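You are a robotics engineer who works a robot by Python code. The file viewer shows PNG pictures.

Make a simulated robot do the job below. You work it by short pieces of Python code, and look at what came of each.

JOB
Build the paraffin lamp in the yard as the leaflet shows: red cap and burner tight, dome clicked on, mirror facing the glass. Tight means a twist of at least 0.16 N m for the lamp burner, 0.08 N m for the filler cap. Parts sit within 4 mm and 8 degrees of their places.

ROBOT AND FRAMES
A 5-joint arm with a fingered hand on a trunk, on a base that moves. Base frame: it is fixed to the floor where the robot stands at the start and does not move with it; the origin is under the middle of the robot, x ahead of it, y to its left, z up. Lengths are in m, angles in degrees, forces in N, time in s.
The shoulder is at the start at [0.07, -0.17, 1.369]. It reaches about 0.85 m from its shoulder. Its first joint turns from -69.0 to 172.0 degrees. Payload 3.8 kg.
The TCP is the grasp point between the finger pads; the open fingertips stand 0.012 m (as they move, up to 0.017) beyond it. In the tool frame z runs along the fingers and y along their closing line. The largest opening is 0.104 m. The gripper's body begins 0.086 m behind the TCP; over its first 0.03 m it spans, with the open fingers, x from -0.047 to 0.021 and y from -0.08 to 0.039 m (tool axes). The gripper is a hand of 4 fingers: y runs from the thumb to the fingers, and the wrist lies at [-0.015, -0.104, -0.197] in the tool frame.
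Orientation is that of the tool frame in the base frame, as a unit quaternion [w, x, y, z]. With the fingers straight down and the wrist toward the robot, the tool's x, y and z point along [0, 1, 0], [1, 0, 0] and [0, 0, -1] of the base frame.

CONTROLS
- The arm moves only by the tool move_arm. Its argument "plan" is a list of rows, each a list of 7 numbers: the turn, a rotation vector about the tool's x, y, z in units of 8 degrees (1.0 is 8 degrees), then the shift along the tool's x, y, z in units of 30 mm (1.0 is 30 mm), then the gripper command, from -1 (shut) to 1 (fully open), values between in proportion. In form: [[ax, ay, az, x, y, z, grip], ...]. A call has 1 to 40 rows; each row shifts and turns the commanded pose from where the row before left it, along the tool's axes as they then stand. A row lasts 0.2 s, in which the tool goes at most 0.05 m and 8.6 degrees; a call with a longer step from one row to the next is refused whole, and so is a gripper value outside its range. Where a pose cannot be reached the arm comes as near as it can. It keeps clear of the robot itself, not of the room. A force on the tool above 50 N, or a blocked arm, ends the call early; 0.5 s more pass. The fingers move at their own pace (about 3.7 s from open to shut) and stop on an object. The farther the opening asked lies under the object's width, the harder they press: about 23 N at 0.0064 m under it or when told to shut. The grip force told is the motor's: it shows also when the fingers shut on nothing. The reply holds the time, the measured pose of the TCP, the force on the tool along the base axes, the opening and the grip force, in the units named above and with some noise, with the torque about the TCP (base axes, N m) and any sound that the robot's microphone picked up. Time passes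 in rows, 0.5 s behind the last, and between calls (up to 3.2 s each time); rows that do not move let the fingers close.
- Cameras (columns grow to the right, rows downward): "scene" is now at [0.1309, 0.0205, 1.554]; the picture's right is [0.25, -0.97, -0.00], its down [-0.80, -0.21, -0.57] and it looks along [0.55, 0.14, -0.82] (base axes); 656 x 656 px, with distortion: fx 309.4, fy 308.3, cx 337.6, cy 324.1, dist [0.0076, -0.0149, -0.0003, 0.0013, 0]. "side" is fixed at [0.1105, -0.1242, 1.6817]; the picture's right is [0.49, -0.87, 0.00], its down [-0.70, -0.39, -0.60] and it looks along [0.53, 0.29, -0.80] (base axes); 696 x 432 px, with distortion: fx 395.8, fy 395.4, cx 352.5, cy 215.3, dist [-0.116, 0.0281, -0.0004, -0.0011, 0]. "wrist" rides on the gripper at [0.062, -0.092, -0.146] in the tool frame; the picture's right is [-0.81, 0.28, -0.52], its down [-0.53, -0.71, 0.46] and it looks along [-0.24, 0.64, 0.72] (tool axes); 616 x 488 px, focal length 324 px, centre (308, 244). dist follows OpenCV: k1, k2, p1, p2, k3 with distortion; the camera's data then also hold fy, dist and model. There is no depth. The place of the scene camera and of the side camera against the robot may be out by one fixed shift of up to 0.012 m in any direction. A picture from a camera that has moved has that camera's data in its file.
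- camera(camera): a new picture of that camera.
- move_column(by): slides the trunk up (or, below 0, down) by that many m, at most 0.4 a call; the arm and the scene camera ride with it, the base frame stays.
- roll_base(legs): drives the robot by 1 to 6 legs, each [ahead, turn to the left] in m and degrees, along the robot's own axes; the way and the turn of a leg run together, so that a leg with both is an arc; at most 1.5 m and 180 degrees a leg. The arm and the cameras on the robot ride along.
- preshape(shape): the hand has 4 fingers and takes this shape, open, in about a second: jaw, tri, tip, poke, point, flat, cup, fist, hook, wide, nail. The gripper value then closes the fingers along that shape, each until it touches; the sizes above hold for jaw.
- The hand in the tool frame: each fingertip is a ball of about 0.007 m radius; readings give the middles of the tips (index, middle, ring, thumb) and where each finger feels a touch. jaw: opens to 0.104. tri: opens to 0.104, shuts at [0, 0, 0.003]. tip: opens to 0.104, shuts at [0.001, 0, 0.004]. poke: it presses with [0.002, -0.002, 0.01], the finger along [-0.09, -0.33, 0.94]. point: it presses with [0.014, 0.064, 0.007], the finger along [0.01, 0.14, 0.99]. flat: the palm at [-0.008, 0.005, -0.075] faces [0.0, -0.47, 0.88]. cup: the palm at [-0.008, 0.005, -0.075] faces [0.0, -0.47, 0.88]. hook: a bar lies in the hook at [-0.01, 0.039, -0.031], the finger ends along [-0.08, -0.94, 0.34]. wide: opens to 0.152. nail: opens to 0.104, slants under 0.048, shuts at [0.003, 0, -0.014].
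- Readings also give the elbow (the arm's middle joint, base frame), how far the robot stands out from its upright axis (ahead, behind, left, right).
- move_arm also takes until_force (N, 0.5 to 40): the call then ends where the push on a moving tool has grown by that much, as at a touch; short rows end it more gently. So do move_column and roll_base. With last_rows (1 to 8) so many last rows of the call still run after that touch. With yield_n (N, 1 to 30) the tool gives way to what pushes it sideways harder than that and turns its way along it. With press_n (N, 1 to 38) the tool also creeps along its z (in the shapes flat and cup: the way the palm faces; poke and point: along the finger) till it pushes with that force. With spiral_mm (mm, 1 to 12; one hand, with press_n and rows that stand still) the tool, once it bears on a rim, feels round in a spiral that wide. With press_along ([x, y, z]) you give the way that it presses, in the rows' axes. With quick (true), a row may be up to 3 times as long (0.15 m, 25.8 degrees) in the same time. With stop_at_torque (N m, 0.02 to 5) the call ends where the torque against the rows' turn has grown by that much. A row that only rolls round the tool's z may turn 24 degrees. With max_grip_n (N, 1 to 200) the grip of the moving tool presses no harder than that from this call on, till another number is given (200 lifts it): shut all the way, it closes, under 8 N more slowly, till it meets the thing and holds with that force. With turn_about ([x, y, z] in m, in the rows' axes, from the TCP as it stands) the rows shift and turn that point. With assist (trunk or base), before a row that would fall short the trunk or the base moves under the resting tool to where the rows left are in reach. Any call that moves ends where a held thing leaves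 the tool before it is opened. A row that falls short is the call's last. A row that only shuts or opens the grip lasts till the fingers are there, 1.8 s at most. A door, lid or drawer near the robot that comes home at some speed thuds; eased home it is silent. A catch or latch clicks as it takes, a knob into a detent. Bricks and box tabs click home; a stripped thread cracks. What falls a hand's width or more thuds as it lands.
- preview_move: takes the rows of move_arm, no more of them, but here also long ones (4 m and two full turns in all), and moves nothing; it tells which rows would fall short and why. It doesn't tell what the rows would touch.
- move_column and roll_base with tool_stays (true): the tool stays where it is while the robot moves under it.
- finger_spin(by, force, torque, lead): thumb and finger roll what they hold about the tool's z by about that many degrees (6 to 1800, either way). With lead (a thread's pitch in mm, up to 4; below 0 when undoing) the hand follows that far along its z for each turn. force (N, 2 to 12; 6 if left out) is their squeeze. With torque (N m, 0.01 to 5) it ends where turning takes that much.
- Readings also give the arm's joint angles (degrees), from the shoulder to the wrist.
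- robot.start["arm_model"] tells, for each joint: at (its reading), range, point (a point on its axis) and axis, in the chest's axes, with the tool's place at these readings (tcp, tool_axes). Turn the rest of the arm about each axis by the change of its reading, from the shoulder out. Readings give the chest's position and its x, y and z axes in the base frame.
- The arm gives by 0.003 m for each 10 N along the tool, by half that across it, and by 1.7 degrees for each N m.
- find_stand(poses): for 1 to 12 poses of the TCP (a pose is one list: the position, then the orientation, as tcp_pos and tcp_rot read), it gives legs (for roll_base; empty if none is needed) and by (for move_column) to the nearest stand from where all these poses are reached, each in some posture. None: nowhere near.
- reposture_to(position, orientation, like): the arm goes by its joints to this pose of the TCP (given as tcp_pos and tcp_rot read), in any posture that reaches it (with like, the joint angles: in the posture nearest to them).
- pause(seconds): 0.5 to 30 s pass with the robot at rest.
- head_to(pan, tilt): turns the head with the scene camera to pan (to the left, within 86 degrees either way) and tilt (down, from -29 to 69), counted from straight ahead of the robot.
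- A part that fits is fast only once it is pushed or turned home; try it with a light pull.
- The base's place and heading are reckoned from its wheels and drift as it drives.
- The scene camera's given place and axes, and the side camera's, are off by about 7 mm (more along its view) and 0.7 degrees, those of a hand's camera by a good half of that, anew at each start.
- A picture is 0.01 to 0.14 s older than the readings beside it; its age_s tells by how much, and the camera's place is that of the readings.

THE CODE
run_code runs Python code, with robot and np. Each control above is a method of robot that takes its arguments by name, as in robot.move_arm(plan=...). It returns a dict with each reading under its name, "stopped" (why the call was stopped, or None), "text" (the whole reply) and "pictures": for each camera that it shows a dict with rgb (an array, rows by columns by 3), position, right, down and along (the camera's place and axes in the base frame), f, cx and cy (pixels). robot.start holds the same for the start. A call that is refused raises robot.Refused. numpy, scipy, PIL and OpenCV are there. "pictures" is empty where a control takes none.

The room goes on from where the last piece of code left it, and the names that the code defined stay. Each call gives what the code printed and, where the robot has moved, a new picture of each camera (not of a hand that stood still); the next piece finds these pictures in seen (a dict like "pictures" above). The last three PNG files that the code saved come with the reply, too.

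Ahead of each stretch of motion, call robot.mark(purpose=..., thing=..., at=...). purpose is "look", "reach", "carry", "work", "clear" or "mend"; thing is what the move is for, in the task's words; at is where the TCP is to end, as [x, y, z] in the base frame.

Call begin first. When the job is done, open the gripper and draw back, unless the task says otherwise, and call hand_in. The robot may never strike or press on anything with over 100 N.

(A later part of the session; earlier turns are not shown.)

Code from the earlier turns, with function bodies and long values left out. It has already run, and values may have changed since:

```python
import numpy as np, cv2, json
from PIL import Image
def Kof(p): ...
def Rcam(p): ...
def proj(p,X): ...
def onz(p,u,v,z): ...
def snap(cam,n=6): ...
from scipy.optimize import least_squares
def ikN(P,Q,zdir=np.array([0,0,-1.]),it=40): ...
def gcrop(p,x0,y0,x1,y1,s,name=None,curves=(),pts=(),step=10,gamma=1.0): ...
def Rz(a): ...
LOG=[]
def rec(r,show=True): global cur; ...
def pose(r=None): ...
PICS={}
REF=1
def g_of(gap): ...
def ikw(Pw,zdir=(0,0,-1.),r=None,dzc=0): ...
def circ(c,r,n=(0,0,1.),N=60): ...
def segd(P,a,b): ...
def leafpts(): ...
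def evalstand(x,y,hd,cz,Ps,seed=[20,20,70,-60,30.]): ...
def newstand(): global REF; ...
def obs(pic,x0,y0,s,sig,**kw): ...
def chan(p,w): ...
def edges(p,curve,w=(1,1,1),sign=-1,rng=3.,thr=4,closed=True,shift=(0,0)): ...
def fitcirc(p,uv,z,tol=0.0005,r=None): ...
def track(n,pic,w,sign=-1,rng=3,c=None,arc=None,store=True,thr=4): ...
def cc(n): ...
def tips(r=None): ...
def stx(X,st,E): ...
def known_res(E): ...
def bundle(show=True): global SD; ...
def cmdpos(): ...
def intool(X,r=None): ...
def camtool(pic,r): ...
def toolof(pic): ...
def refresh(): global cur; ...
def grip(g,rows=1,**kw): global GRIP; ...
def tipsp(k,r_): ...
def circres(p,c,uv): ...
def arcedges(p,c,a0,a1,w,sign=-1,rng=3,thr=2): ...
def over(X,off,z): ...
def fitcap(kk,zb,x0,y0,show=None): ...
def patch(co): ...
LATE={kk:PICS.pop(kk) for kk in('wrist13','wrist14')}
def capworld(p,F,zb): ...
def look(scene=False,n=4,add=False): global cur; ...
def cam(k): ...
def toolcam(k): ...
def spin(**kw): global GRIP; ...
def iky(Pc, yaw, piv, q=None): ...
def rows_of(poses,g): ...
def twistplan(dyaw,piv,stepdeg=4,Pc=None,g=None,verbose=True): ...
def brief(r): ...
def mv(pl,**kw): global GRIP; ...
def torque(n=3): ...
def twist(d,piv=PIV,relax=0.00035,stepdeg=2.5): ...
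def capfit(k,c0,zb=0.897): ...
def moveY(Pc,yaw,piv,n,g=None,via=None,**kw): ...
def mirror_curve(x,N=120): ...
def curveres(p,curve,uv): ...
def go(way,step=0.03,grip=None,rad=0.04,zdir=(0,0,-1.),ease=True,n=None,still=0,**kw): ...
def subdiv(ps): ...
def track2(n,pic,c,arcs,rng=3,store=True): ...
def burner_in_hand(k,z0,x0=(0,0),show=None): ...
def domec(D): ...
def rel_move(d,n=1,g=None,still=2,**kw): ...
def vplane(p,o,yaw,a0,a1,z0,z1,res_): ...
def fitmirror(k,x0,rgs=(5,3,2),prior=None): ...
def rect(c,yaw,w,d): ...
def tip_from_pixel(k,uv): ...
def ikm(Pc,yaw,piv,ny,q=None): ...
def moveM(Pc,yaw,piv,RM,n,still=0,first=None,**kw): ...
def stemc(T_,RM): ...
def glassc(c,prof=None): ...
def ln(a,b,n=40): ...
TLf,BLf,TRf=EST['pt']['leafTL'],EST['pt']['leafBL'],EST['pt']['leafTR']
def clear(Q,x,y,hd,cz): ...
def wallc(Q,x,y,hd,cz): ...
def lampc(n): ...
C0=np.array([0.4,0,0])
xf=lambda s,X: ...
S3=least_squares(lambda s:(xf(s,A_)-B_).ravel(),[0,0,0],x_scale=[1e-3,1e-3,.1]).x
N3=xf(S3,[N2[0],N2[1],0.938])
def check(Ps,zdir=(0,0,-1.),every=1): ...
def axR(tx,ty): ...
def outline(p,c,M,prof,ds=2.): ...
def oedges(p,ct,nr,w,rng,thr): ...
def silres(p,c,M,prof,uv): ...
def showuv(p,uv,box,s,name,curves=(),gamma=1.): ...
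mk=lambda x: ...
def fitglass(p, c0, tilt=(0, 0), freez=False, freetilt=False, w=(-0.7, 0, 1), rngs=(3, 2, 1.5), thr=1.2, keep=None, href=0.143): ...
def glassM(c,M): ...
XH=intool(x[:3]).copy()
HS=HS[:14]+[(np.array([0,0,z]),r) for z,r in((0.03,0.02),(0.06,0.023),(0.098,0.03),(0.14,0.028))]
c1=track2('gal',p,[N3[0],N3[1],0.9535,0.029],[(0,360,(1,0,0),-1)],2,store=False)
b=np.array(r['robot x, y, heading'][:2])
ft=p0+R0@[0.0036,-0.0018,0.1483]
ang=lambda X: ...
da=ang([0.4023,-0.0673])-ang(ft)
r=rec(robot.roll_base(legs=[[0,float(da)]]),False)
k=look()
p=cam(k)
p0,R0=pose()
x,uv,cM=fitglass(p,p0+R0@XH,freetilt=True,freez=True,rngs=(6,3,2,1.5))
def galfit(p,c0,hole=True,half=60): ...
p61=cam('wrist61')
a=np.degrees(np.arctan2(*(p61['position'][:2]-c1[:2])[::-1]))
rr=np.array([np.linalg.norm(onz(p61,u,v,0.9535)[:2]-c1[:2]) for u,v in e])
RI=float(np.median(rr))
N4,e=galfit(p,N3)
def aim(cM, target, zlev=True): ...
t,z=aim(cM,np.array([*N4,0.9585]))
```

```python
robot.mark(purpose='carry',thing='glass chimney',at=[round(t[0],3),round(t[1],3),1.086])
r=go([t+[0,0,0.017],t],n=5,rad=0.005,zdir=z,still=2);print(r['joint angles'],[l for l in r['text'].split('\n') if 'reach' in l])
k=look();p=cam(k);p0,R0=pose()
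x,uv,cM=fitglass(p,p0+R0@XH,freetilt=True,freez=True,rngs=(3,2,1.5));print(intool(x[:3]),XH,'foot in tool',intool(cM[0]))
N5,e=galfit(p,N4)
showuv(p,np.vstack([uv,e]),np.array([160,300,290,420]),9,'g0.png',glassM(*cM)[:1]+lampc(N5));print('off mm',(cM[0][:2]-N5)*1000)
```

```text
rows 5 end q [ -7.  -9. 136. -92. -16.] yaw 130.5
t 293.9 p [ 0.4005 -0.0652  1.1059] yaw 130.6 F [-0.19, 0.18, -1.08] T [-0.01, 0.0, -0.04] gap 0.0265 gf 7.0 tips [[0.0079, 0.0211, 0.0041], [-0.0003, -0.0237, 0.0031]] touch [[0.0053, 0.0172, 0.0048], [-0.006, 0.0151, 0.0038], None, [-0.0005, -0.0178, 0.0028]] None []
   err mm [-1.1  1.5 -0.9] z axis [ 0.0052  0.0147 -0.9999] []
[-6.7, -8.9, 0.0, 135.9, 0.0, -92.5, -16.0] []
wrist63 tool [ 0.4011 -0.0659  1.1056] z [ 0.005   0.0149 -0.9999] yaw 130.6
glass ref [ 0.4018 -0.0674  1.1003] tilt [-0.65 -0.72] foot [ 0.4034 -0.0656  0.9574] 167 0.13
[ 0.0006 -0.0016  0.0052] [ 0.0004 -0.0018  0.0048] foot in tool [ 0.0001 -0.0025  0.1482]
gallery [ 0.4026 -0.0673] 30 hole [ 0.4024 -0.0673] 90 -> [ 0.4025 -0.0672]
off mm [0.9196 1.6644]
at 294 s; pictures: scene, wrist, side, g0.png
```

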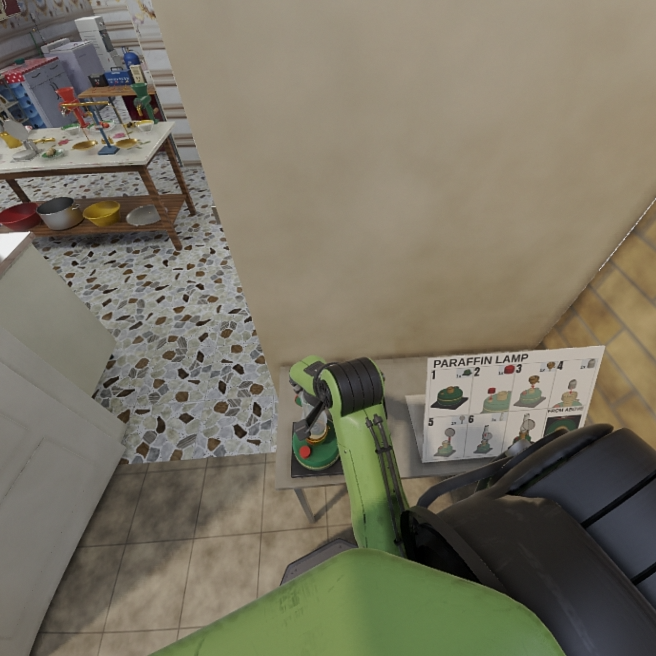

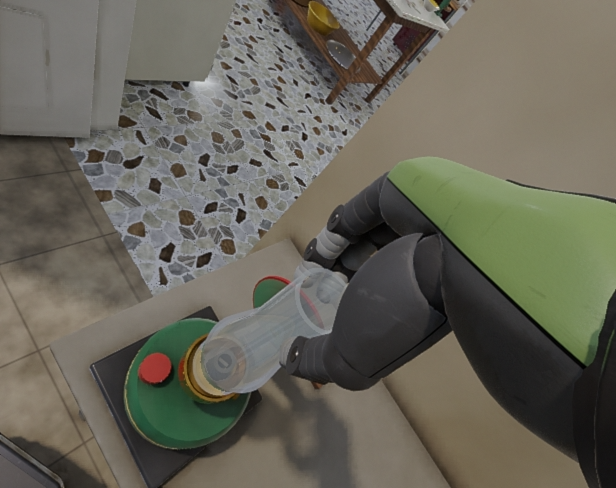

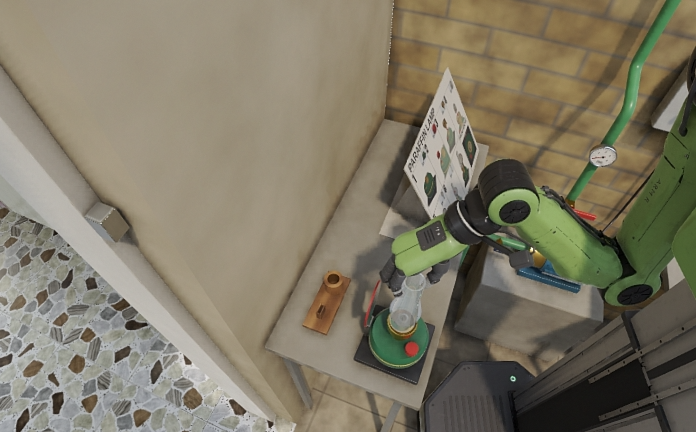

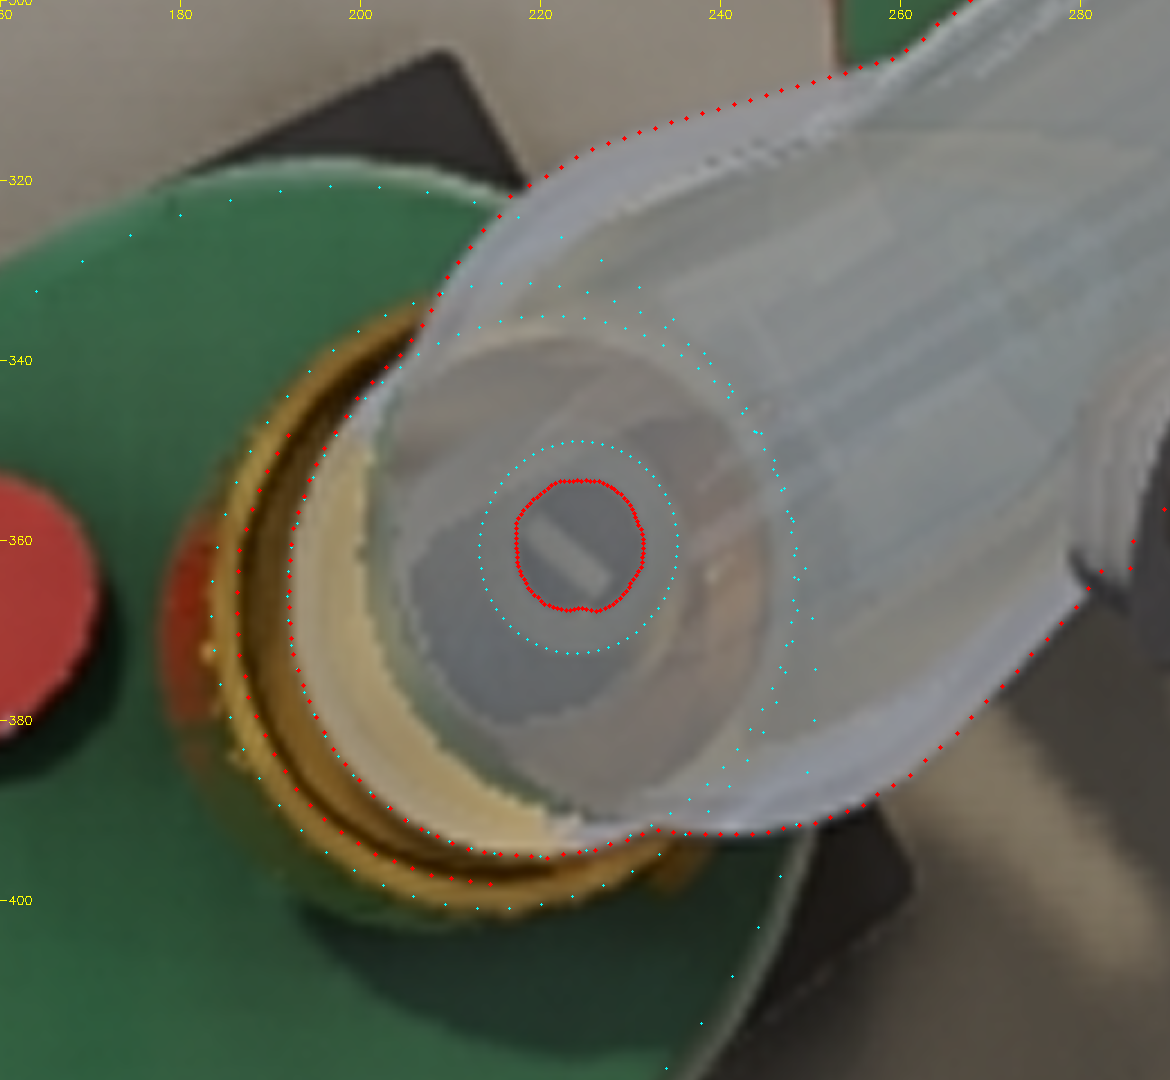

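```python
for i in range(3):
    k=look();p=cam(k);p0,R0=pose()
    x,uv,cM=fitglass(p,p0+R0@XH,freetilt=True,freez=True,rngs=(3,2,1.5));print('foot in tool',intool(cM[0]))
    N5,e=galfit(p,N4);print('off mm',(cM[0][:2]-N5)*1000)
sd=snap('side',6);LATE['sideG2']=(sd,'side',0)
inv=lambda X:(np.array(X)-C0-[S3[0],S3[1],0])@Rz(S3[2])+C0
gcrop(cam('sideG2'),360,265,450,365,10,'g0.png',curves=[inv(c) for c in glassM(*cM)[:1]+lampc(N5)[:1]]);
```

```text
wrist64 tool [ 0.4011 -0.0659  1.1056] z [ 0.005   0.0149 -0.9999] yaw 130.6
glass ref [ 0.4018 -0.0674  1.1003] tilt [-0.65 -0.71] foot [ 0.4034 -0.0656  0.9573] 165 0.12
foot in tool [ 0.0001 -0.0025  0.1482]
gallery [ 0.4026 -0.0673] 30 hole [ 0.4024 -0.0673] 90 -> [ 0.4025 -0.0672]
off mm [0.9201 1.6706]
wrist65 tool [ 0.4011 -0.0659  1.1056] z [ 0.005   0.0149 -0.9999] yaw 130.6
glass ref [ 0.4018 -0.0674  1.1004] tilt [-0.65 -0.73] foot [ 0.4034 -0.0656  0.9574] 167 0.14
foot in tool [ 0.0001 -0.0025  0.1482]
gallery [ 0.4026 -0.0673] 30 hole [ 0.4024 -0.0673] 90 -> [ 0.4025 -0.0673]
off mm [0.9165 1.664 ]
wrist66 tool [ 0.4011 -0.0659  1.1056] z [ 0.005   0.0149 -0.9999] yaw 130.6
glass ref [ 0.4018 -0.0674  1.1004] tilt [-0.65 -0.73] foot [ 0.4034 -0.0656  0.9574] 166 0.13
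foot in tool [ 0.0001 -0.0025  0.1481]
gallery [ 0.4026 -0.0673] 30 hole [ 0.4024 -0.0673] 90 -> [ 0.4025 -0.0672]
off mm [0.917  1.6478]
at 294 s; pictures: g0.png
```

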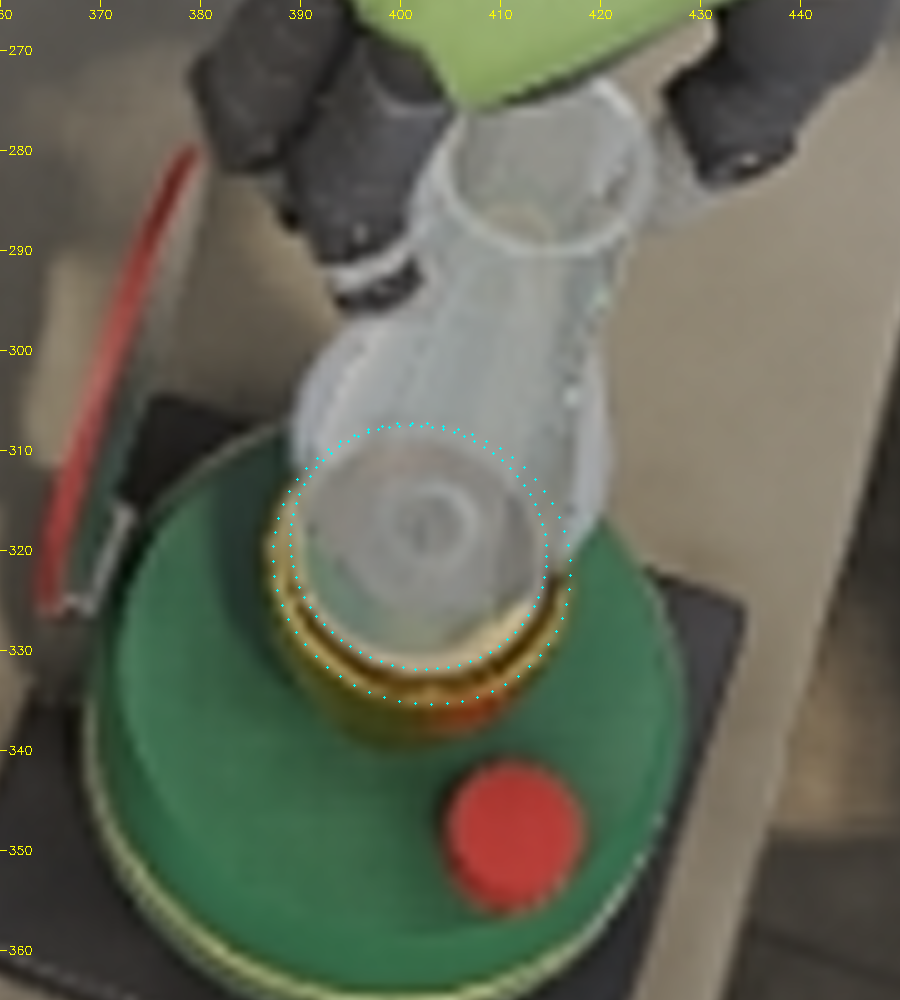

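```python
R0=pose()[1]
row=lambda d:[0,0,0,*(R0.T@np.array(d)/0.03).tolist(),-1]
robot.mark(purpose='carry',thing='glass chimney',at=[0.401,-0.067,1.086])
r=mv([row([-0.0002,-0.0006,-0.0008])]*2+[row([0,0,-0.002])]*11,until_force=2.5);print(r['text'])
k=look();p=cam(k);p0,R0=pose()
x,uv,cM=fitglass(p,p0+R0@XH,freetilt=True,freez=True,rngs=(3,2,1.5),keep=lambda c:(c[:,0]>232)|(c[:,1]<335));print(intool(x[:3]),XH,'foot in tool',intool(cM[0]))
N5,e=galfit(p,N4)
showuv(p,np.vstack([uv,e]),np.array([160,300,290,420]),9,'g0.png',glassM(*cM)[:1]+lampc(N5));print('off mm',(cM[0][:2]-N5)*1000)
```

```text
t 297.2 p [ 0.4023 -0.0674  1.0867] yaw 130.5 F [-0.4, 0.4, -0.3] T [0.04, 0.03, 0.03] gap 0.0283 gf 7.1 tips [[0.0079, 0.0211, 0.0041], [-0.0003, -0.0237, 0.0031]] touch [[0.0062, 0.0162, 0.004], [-0.0059, 0.0144, 0.0043], None, [0.0002, -0.0179, 0.0027]] stopped in row 13: the force on the tool changed by as much as was asked; the commanded pose now lies on the row's line, as far along as the tool got []
t: 297.2
tcp_pos: [0.4023, -0.0674, 1.0867]
tcp_rot: [0.006, -0.346, 0.938, 0.007]
wrist_force: [-0.4, 0.4, -0.3]
ft_torque: [0.04, 0.03, 0.03]
finger_gap: 0.0283
gripper_force: 7.1
shape: tri
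fingertips: [[0.0079, 0.0211, 0.0041], [-0.0071, 0.0193, 0.0036], [-0.0255, -0.0039, -0.0657], [-0.0003, -0.0237, 0.0031]]
touch: [[0.0062, 0.0162, 0.004], [-0.0059, 0.0144, 0.0043], -, [0.0002, -0.0179, 0.0027]]
joint angles: [-8.9, -9.1, 0.0, 133.2, 0.0, -87.6, -16.3]
elbow: [0.5739, -0.3712, 1.1489]
joints allow a turn about the tool's z of: [0.0, 0.0]
trunk travel left (down, up): [-0.938, 0.002]
robot x, y, heading: [0.4957, -0.4703, 119.2]
stands out: [0.459, 0.272, 0.309, 0.309]
chest position: [0.4959, -0.4684, 1.4857]
chest axes: [[-0.4823, 0.876, -0.0002], [-0.876, -0.4823, 0.0001], [0.0, 0.0002, 1.0]]
head pan, tilt: [-25.0, 50.0]
stopped in row 13: the force on the tool changed by as much as was asked; the commanded pose now lies on the row's line, as far along as the tool got
wrist67 tool [ 0.4008 -0.0675  1.0864] z [ 0.0067  0.0167 -0.9998] yaw 130.5
glass ref [ 0.4017 -0.0686  1.0814] tilt [-0.81 -0.23] foot [ 0.4037 -0.068   0.9384] 117 0.13
[ 0.0002 -0.0015  0.0049] [ 0.0004 -0.0018  0.0048] foot in tool [ 0.0006 -0.0035  0.1479]
gallery [ 0.4031 -0.068 ] 30 hole [ 0.4028 -0.0678] 90 -> [ 0.4028 -0.0679]
off mm [ 0.851  -0.1425]
at 297 s; pictures: scene, wrist, side, g0.png
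```

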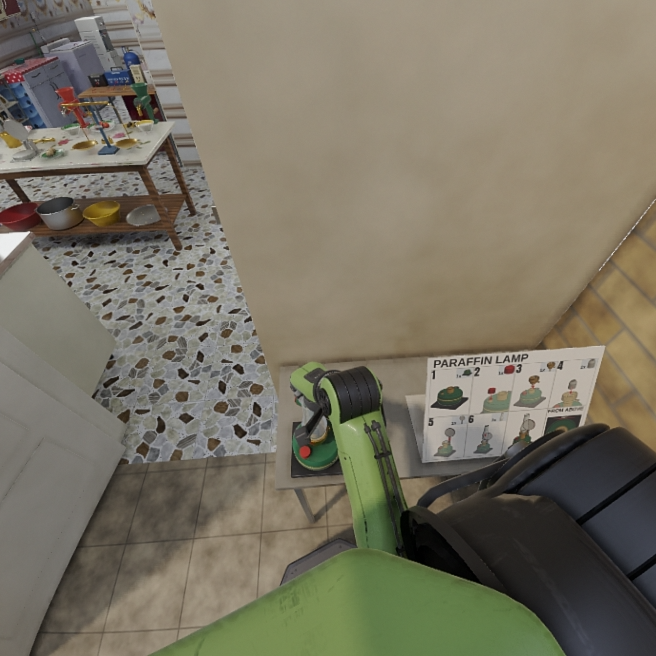

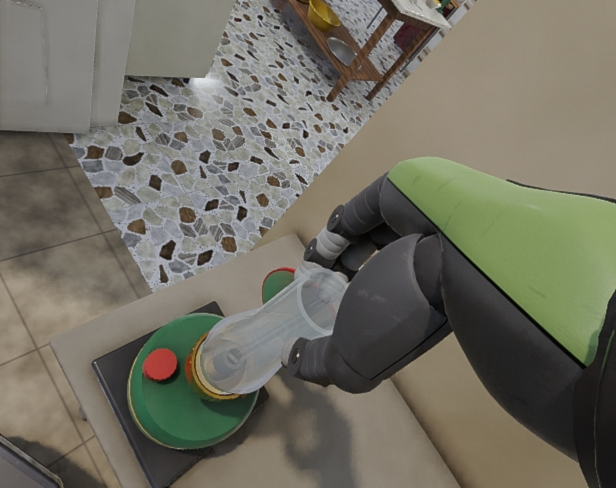

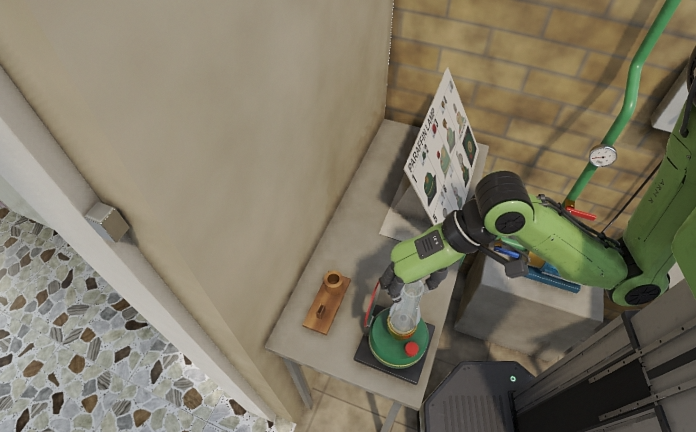

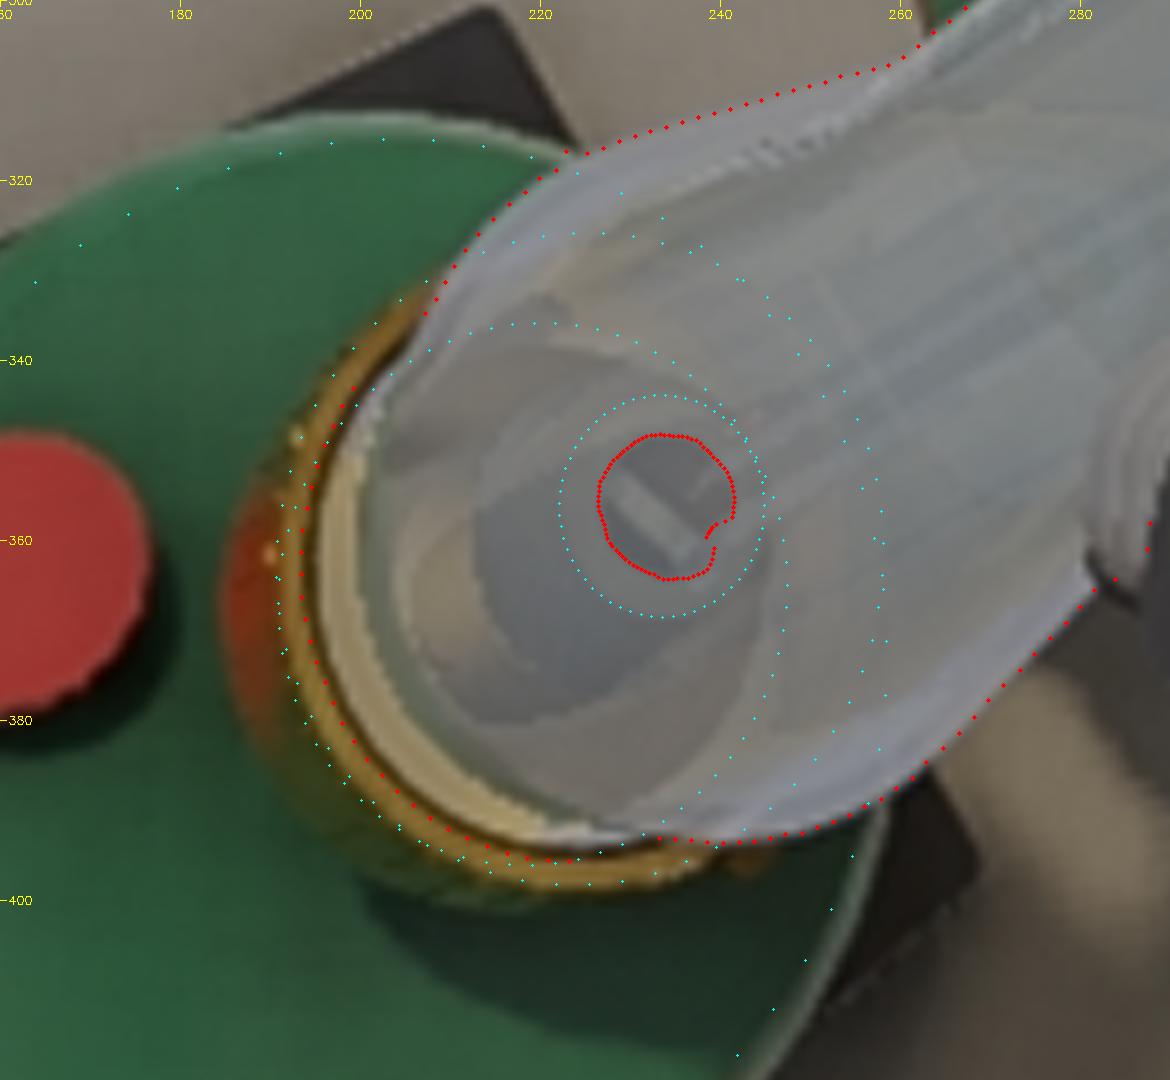

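```python
def leafview(p,xfm=lambda X:X,W=1260,H=920):
    a,b=np.meshgrid(np.linspace(-0.02,1.02,W),np.linspace(-0.02,1.02,H));P=xfm(TLf+a.reshape(-1,1)*(TRf-TLf)+b.reshape(-1,1)*(BLf-TLf))
    K,D=Kof(p);Xc=(P-p['position'])@Rcam(p).T;x=Xc[:,0]/Xc[:,2];y=Xc[:,1]/Xc[:,2];r2=x*x+y*y;f=1+D[0]*r2+D[1]*r2*r2
    u=K[0,0]*x*f+K[0,2];v=K[1,1]*y*f+K[1,2];u[Xc[:,2]<=0]=-10
    return cv2.remap(p['rgb'],u.reshape(H,W).astype(np.float32),v.reshape(H,W).astype(np.float32),cv2.INTER_CUBIC)
c6=TLf+0.45*(TRf-TLf)+0.75*(BLf-TLf);nl=np.cross(TRf-TLf,BLf-TLf);nl/=np.linalg.norm(nl);best=[]
for k_ in list(PICS)+list(LATE):
    q=cam(k_);d=c6-q['position'];uv=proj(q,c6)[0]
    if d@q['along']>0 and 0<uv[0]<q['rgb'].shape[1] and 0<uv[1]<q['rgb'].shape[0] and d@nl>0: best.append((q['f']**2*(d@nl)/(d@q['along'])**3,k_))
best.sort(reverse=True);print(best[:10])
Image.fromarray(leafview(cam('sceneG1'),lambda X:xf(S3,X))).save('g0.png')
Image.fromarray(leafview(cam(best[0][1]))).save('g1.png')
for l in LOG:
    if 'snap' in l['text']: print(l['text'])
```

```text
[(np.float64(316365.417698195), 'wrist31'), (np.float64(304255.4708509499), 'wrist42'), (np.float64(302796.6177331926), 'wrist43'), (np.float64(282254.80326568085), 'wrist30'), (np.float64(271662.3886253745), 'wrist41'), (np.float64(248335.659412511), 'wrist44'), (np.float64(241879.78658886545), 'wrist40'), (np.float64(218649.256077232), 'wrist1'), (np.float64(217383.5088759755), 'wrist25'), (np.float64(217383.5088759755), 'wrist25')]
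t: 235.1
tcp_pos: [0.4066, -0.0698, 0.9591]
tcp_rot: [0.001, 0.021, 1.0, 0.002]
wrist_force: [1.4, -1.0, 3.1]
mean force: [-0.05, -1.98, 2.76]
ft_torque: [0.02, 0.02, -0.05]
finger_gap: 0.0253
gripper_force: 10.0
shape: tip
fingertips: [[0.0007, 0.0177, 0.0043], [-0.0078, -0.0023, -0.0593], [-0.025, -0.0041, -0.0654], [0.0014, -0.0203, 0.0023]]
touch: [[0.0009, 0.013, 0.0039], -, -, [0.0012, -0.0147, 0.0035]]
joint angles: [-14.9, 16.6, 0.0, 135.2, 0.0, -85.6, 27.1]
elbow: [0.5341, -0.407, 1.0446]
joints allow a turn about the tool's z of: [0.0, 0.0]
a touch in row 16; it went on from row 17
trunk travel left (down, up): [-0.822, 0.118]
robot x, y, heading: [0.2846, -0.4967, 105.3]
stands out: [0.423, 0.272, 0.309, 0.328]
chest position: [0.2823, -0.4951, 1.3691]
chest axes: [[-0.2648, 0.9643, 0.0005], [-0.9643, -0.2648, 0.0], [0.0002, -0.0005, 1.0]]
head pan, tilt: [-25.0, 50.0]
heard: snap
at 297 s; pictures: g0.png, g1.png
```

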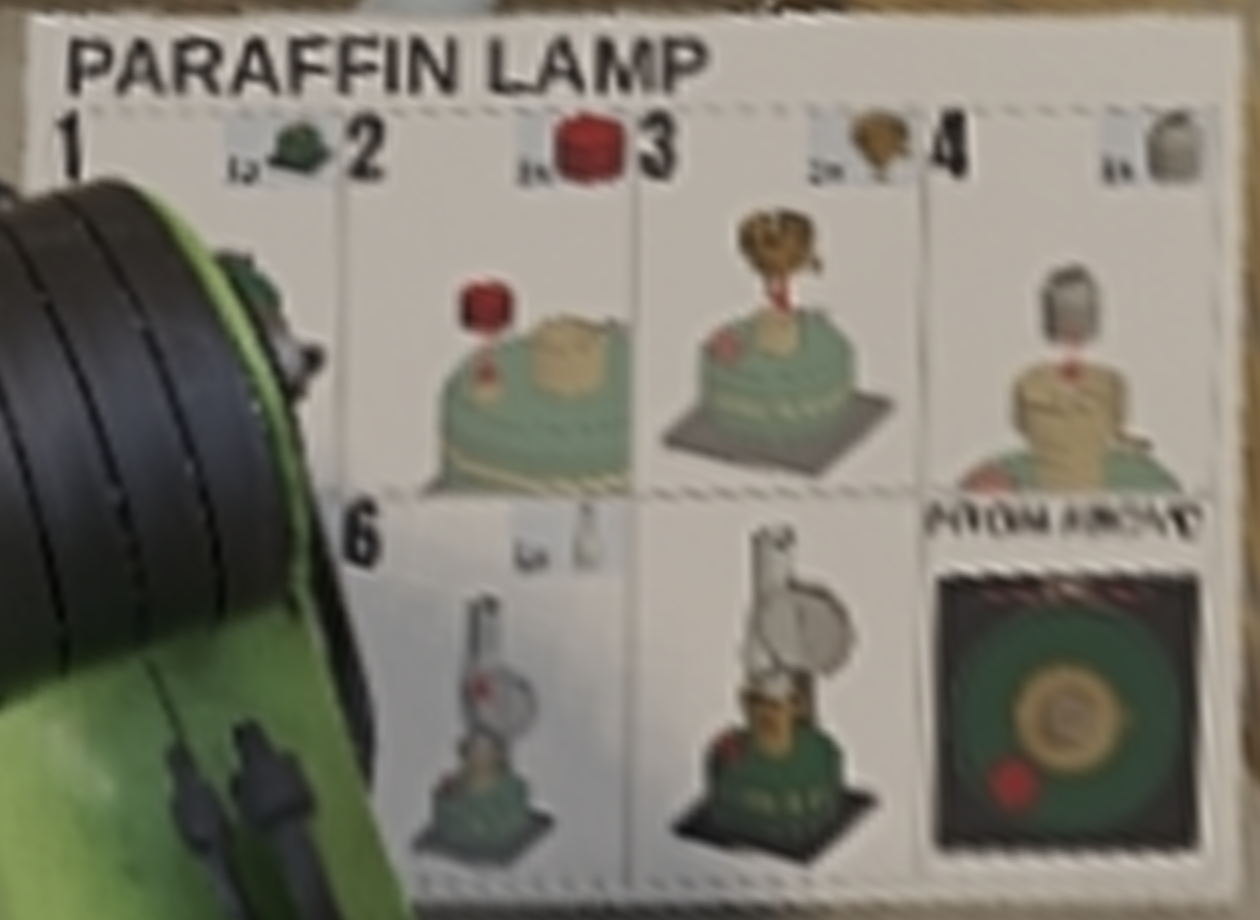

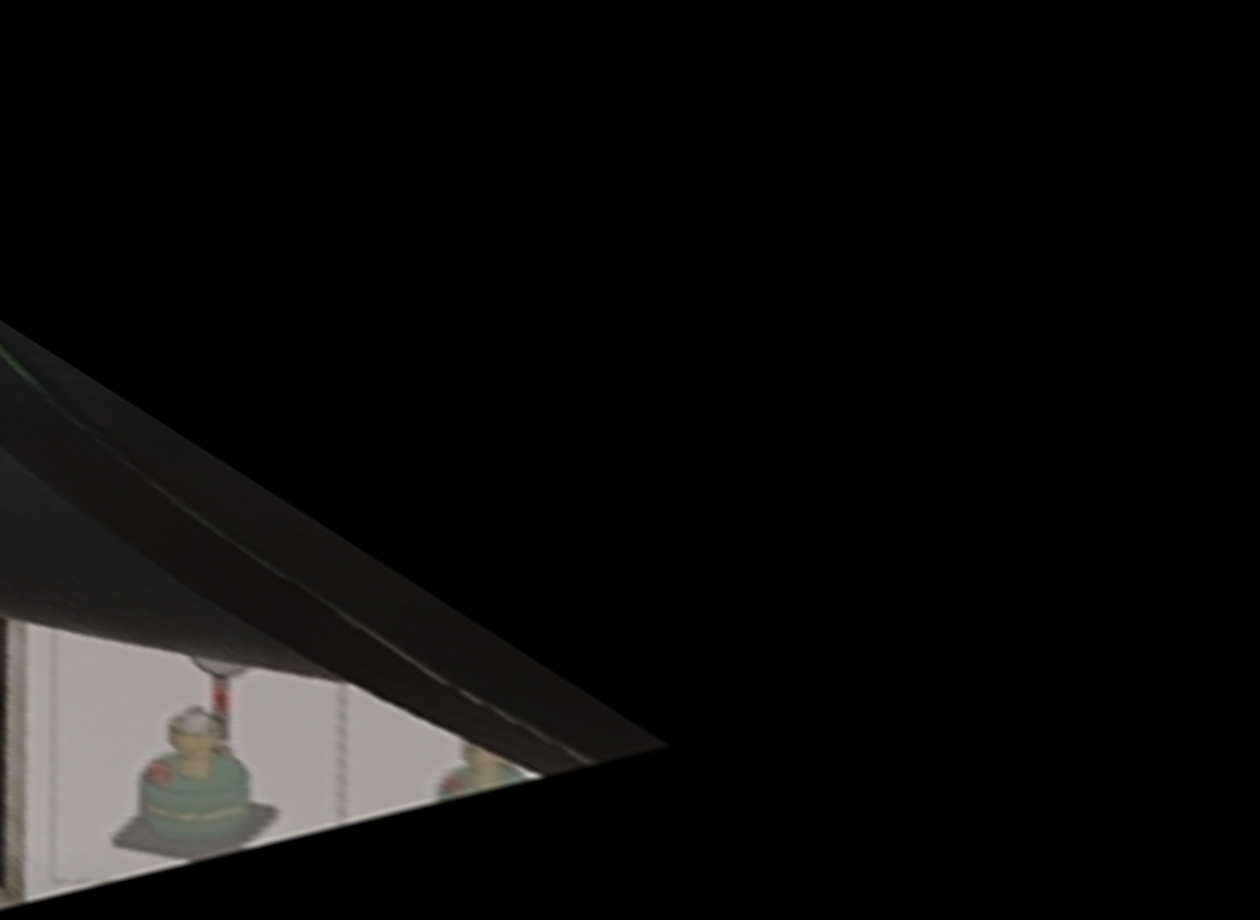

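```python
robot.mark(purpose='work',thing='glass chimney',at=[0.401,-0.067,1.085])
r=mv([[0,0,0,0,0,0,-1]]*4,press_n=5);print(r['text'])
k=look();p=cam(k);p0,R0=pose()
x,uv,cM=fitglass(p,x[:3],freetilt=True,freez=True,rngs=(3,2,1.5),keep=lambda c:(c[:,0]>232)|(c[:,1]<335));print(intool(x[:3]),XH,'foot in tool',intool(cM[0]))
N5,e=galfit(p,N4);print('off mm',(cM[0][:2]-N5)*1000)
```

```text
t 298.2 p [ 0.4002 -0.067   1.0839] yaw 130.5 F [0.39, 0.52, 2.83] T [0.02, 0.0, -0.01] gap 0.0284 gf 6.7 tips [[0.0079, 0.0211, 0.0041], [-0.0015, -0.0241, 0.0032]] touch [[0.0067, 0.0166, 0.0045], [-0.0057, 0.0155, 0.0047], None, [0.0003, -0.0181, 0.0032]] None []
t: 298.2
tcp_pos: [0.4002, -0.067, 1.0839]
tcp_rot: [0.006, -0.346, 0.938, 0.008]
wrist_force: [0.7, 1.9, 4.4]
mean force: [0.39, 0.52, 2.83]
ft_torque: [0.02, 0.0, -0.01]
finger_gap: 0.0284
gripper_force: 6.7
shape: tri
fingertips: [[0.0079, 0.0211, 0.0041], [-0.0071, 0.0193, 0.0036], [-0.0255, -0.0039, -0.0657], [-0.0015, -0.0241, 0.0032]]
touch: [[0.0067, 0.0166, 0.0045], [-0.0057, 0.0155, 0.0047], -, [0.0003, -0.0181, 0.0032]]
joint angles: [-9.1, -9.2, 0.0, 133.1, 0.0, -87.1, -16.5]
elbow: [0.5752, -0.3726, 1.1516]
joints allow a turn about the tool's z of: [0.0, 0.0]
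trunk travel left (down, up): [-0.938, 0.002]
robot x, y, heading: [0.4957, -0.4703, 119.2]
stands out: [0.459, 0.272, 0.309, 0.309]
chest position: [0.4962, -0.4689, 1.4858]
chest axes: [[-0.4823, 0.876, 0.0002], [-0.876, -0.4823, 0.0002], [0.0002, -0.0001, 1.0]]
head pan, tilt: [-25.0, 50.0]
wrist68 tool [ 0.3997 -0.0671  1.0844] z [ 0.0049  0.0192 -0.9998] yaw 130.5
glass ref [ 0.4007 -0.068   1.08  ] tilt [-0.84 -0.33] foot [ 0.4028 -0.0671  0.9371] 113 0.12
[-0.0001 -0.0014  0.0043] [ 0.0004 -0.0018  0.0048] foot in tool [ 0.0001 -0.0037  0.1473]
gallery [ 0.4025 -0.0676] 30 hole [ 0.4024 -0.0675] 90 -> [ 0.4024 -0.0675]
off mm [0.39   0.4077]
at 298 s; pictures: scene, wrist, side
```

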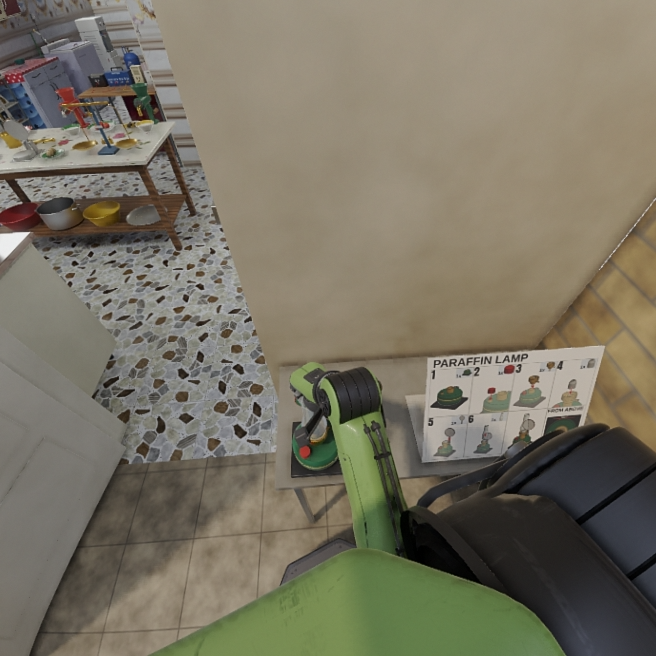

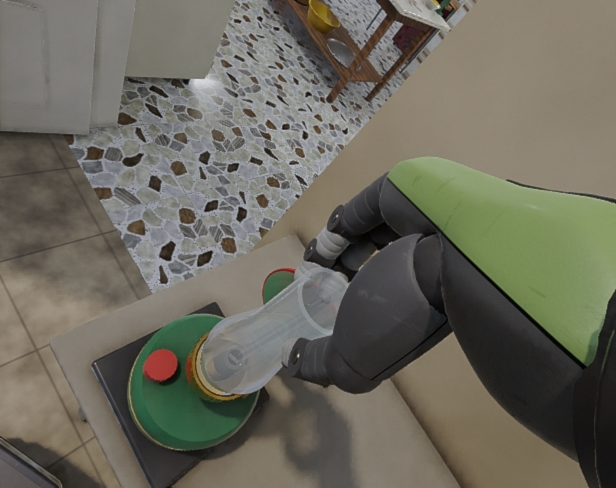

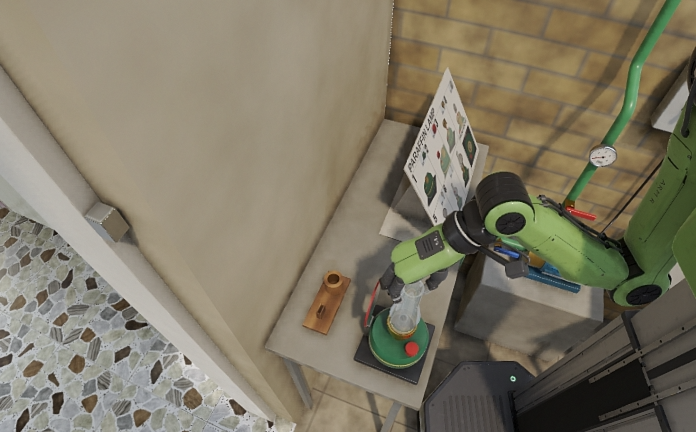

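```python
HS=HS[:14]
way=[np.array([0.4025,-0.066,1.142]),np.array([0.52,0.005,1.15])]
check([[0.4025,-0.066,1.11],way[0],(way[0]+way[1])/2,way[1]])
assert ikw(np.array(way))[1].all()
robot.mark(purpose='clear',thing='glass chimney',at=way[-1].tolist())
r=mv([[0,0,0,0,0,0,g_of(0.062)]],max_grip_n=200)
assert r['finger_gap']>0.052,r['finger_gap']
r=go(way,step=0.022,rad=0.018,grip=1.0);print([l for l in r['text'].split('\n') if 'reach' in l or 'heard' in l])
```

```text
[ 0.402 -0.066  1.11 ] True [ -6.  -9. 136. -94. -14.] yaw 129 leaf cam 0.357 hand 0.240 fore 0.298 | wall cam 0.368 fing 0.217
[ 0.402 -0.066  1.142] True [  -1.   -9.  140. -103.  -15.] yaw 130 leaf cam 0.372 hand 0.248 fore 0.309 | wall cam 0.368 fing 0.216
[ 0.461 -0.031  1.146] True [  -1.    6.  141. -103.    9.] yaw 112 leaf cam 0.343 hand 0.180 fore 0.274 | wall cam 0.334 fing 0.193
[0.52  0.005 1.15 ] True [  -0.   19.  140. -107.   33.] yaw 92 leaf cam 0.310 hand 0.120 fore 0.245 | wall cam 0.290 fing 0.168
t 300.5 p [ 0.4003 -0.0668  1.0841] yaw 130.5 F [-0.08, 0.08, 0.1] T [0.04, 0.01, -0.01] gap 0.0628 gf 0.0 tips [[0.0082, 0.0384, 0.0047], [0.0003, -0.038, 0.0036]] touch None None []
rows 11 end q [  -0.   19.  140. -107.   33.] yaw 92.0
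t 303.2 p [0.5206 0.0038 1.1487] yaw 91.8 F [0.7, 0.0, 0.0] T [0.01, -0.01, 0.0] gap 0.0982 gf 0.1 tips [[0.0095, 0.0587, 0.0028], [-0.0002, -0.0597, 0.0017]] touch None None []
   err mm [ 0.6 -1.2 -1.3] z axis [-0.006  -0.0021 -1.    ] []
[]
at 303 s; pictures: scene, wrist, side
```

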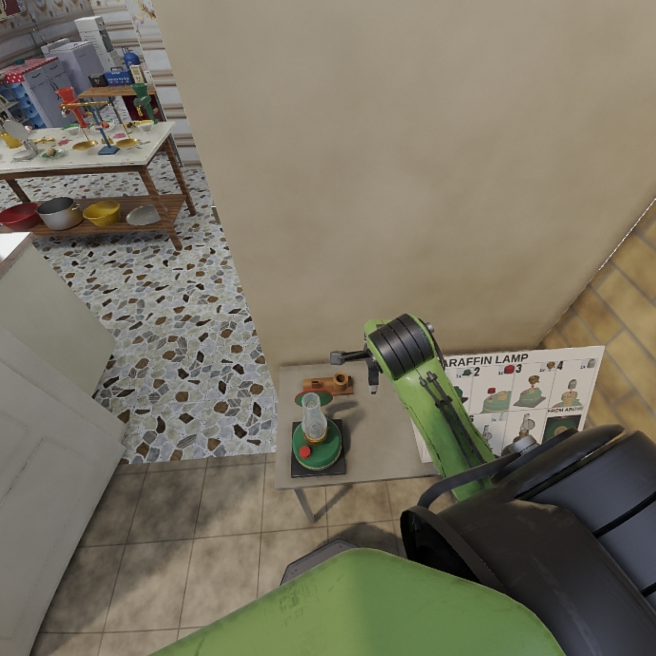

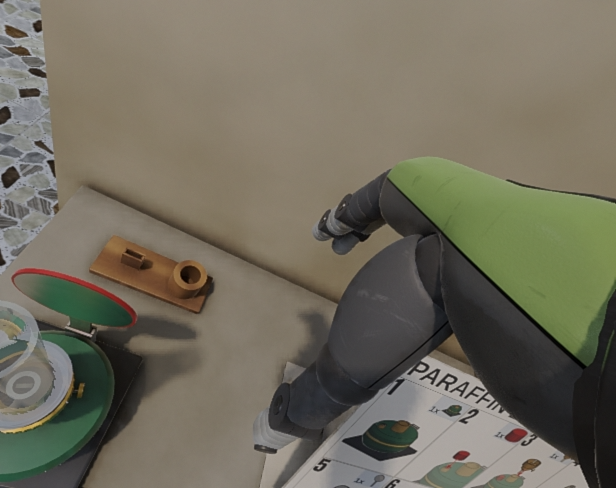

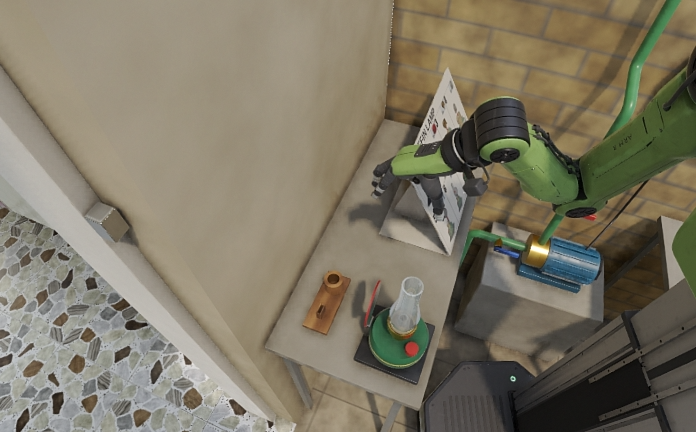

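```python
k=look();LATE['sceneG3']=(snap('scene',6),'scene',REF);LATE['sideG3']=(snap('side',6),'side',0)
ideal=glassM(np.array([*N5,0.9378]),np.eye(3));cv=[ideal[2],ideal[4]]+lampc(N5)[:1]
a=gcrop(cam('sideG3'),350,265,450,385,6,None,curves=[inv(c) for c in cv],step=0)
b=gcrop(cam('sceneG3'),280,385,355,481,7.5,None,curves=cv,step=0)
c=gcrop(cam(k),0,248,150,488,3,None,curves=cv,step=0)
Image.fromarray(np.hstack([a,b,c])).save('g0.png')
s0,s1,s3=PICS['side0'][0]['rgb'],LATE['sideG1'][0]['rgb'],LATE['sideG3'][0]['rgb']
df=lambda a,b:np.clip(abs(a.astype(int)-b)*3,0,255).astype(np.uint8)
Image.fromarray(np.vstack([np.hstack([s0,s3]),np.hstack([df(s0,s3),df(s1,s3)])])).save('g1.png')
```

```text
wrist69 tool [0.5198 0.004  1.1486] z [-0.0065 -0.0015 -1.    ] yaw 91.8
at 303 s; pictures: g0.png, g1.png
```

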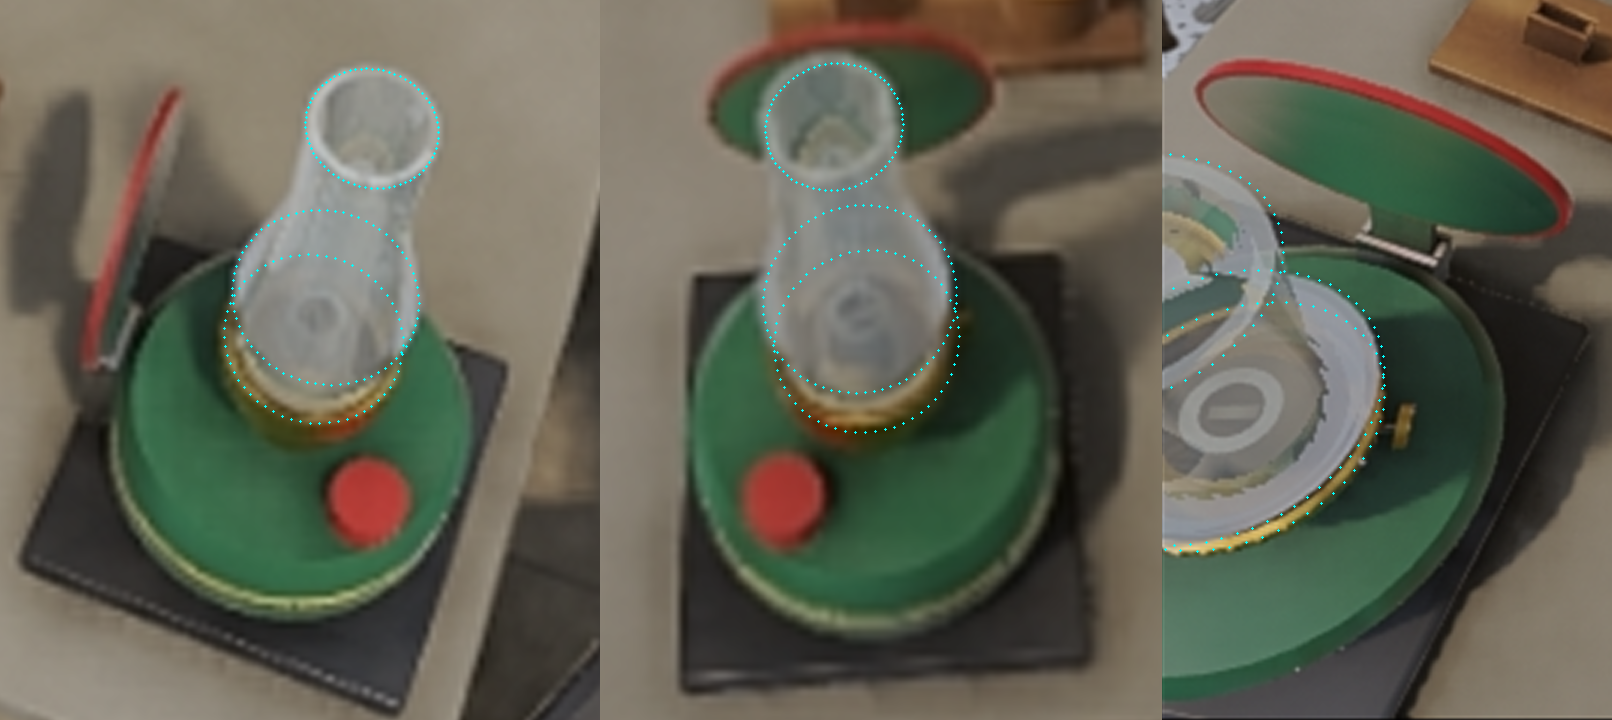

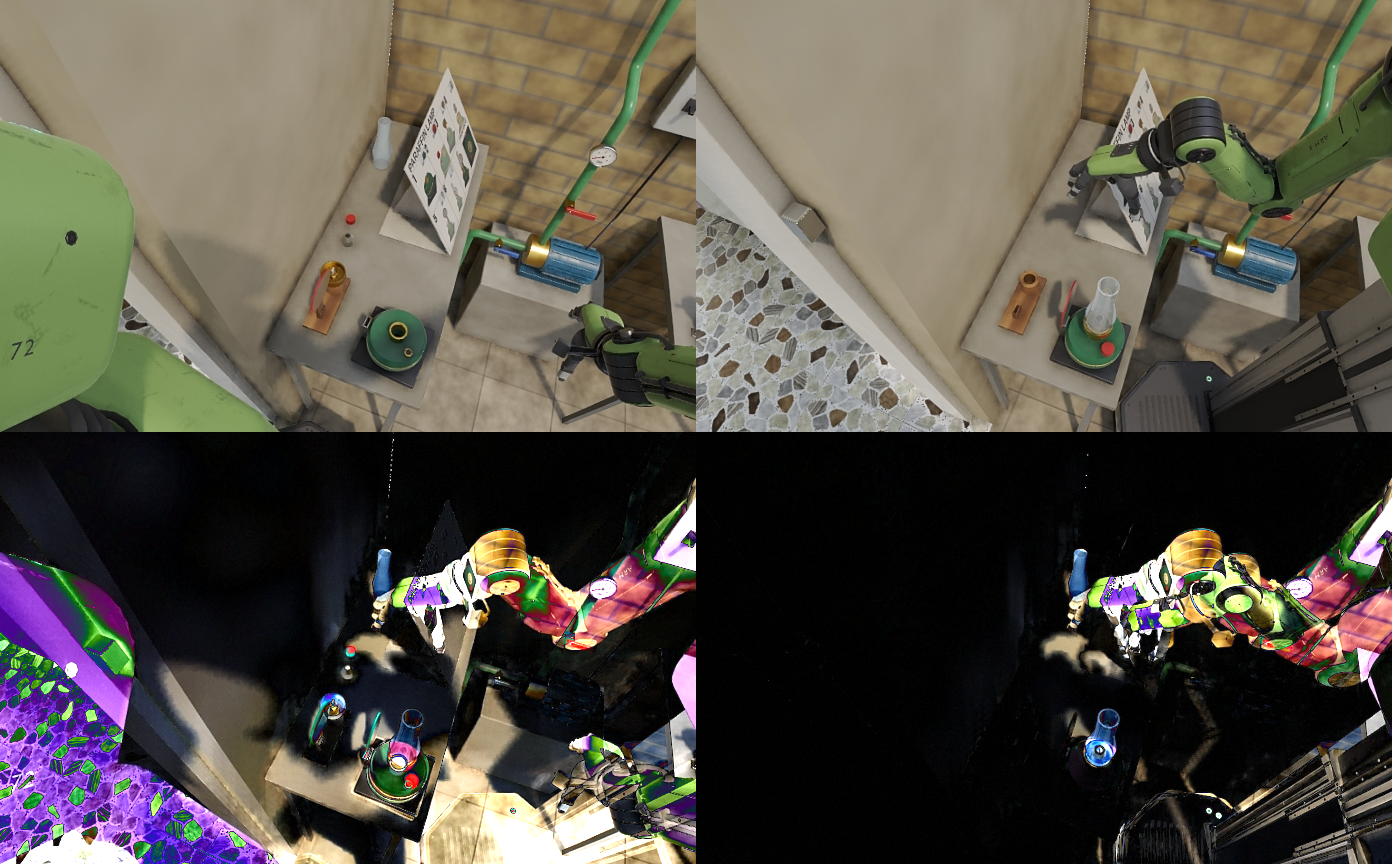

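Request:
hand_in()

```text
Handed in.
```

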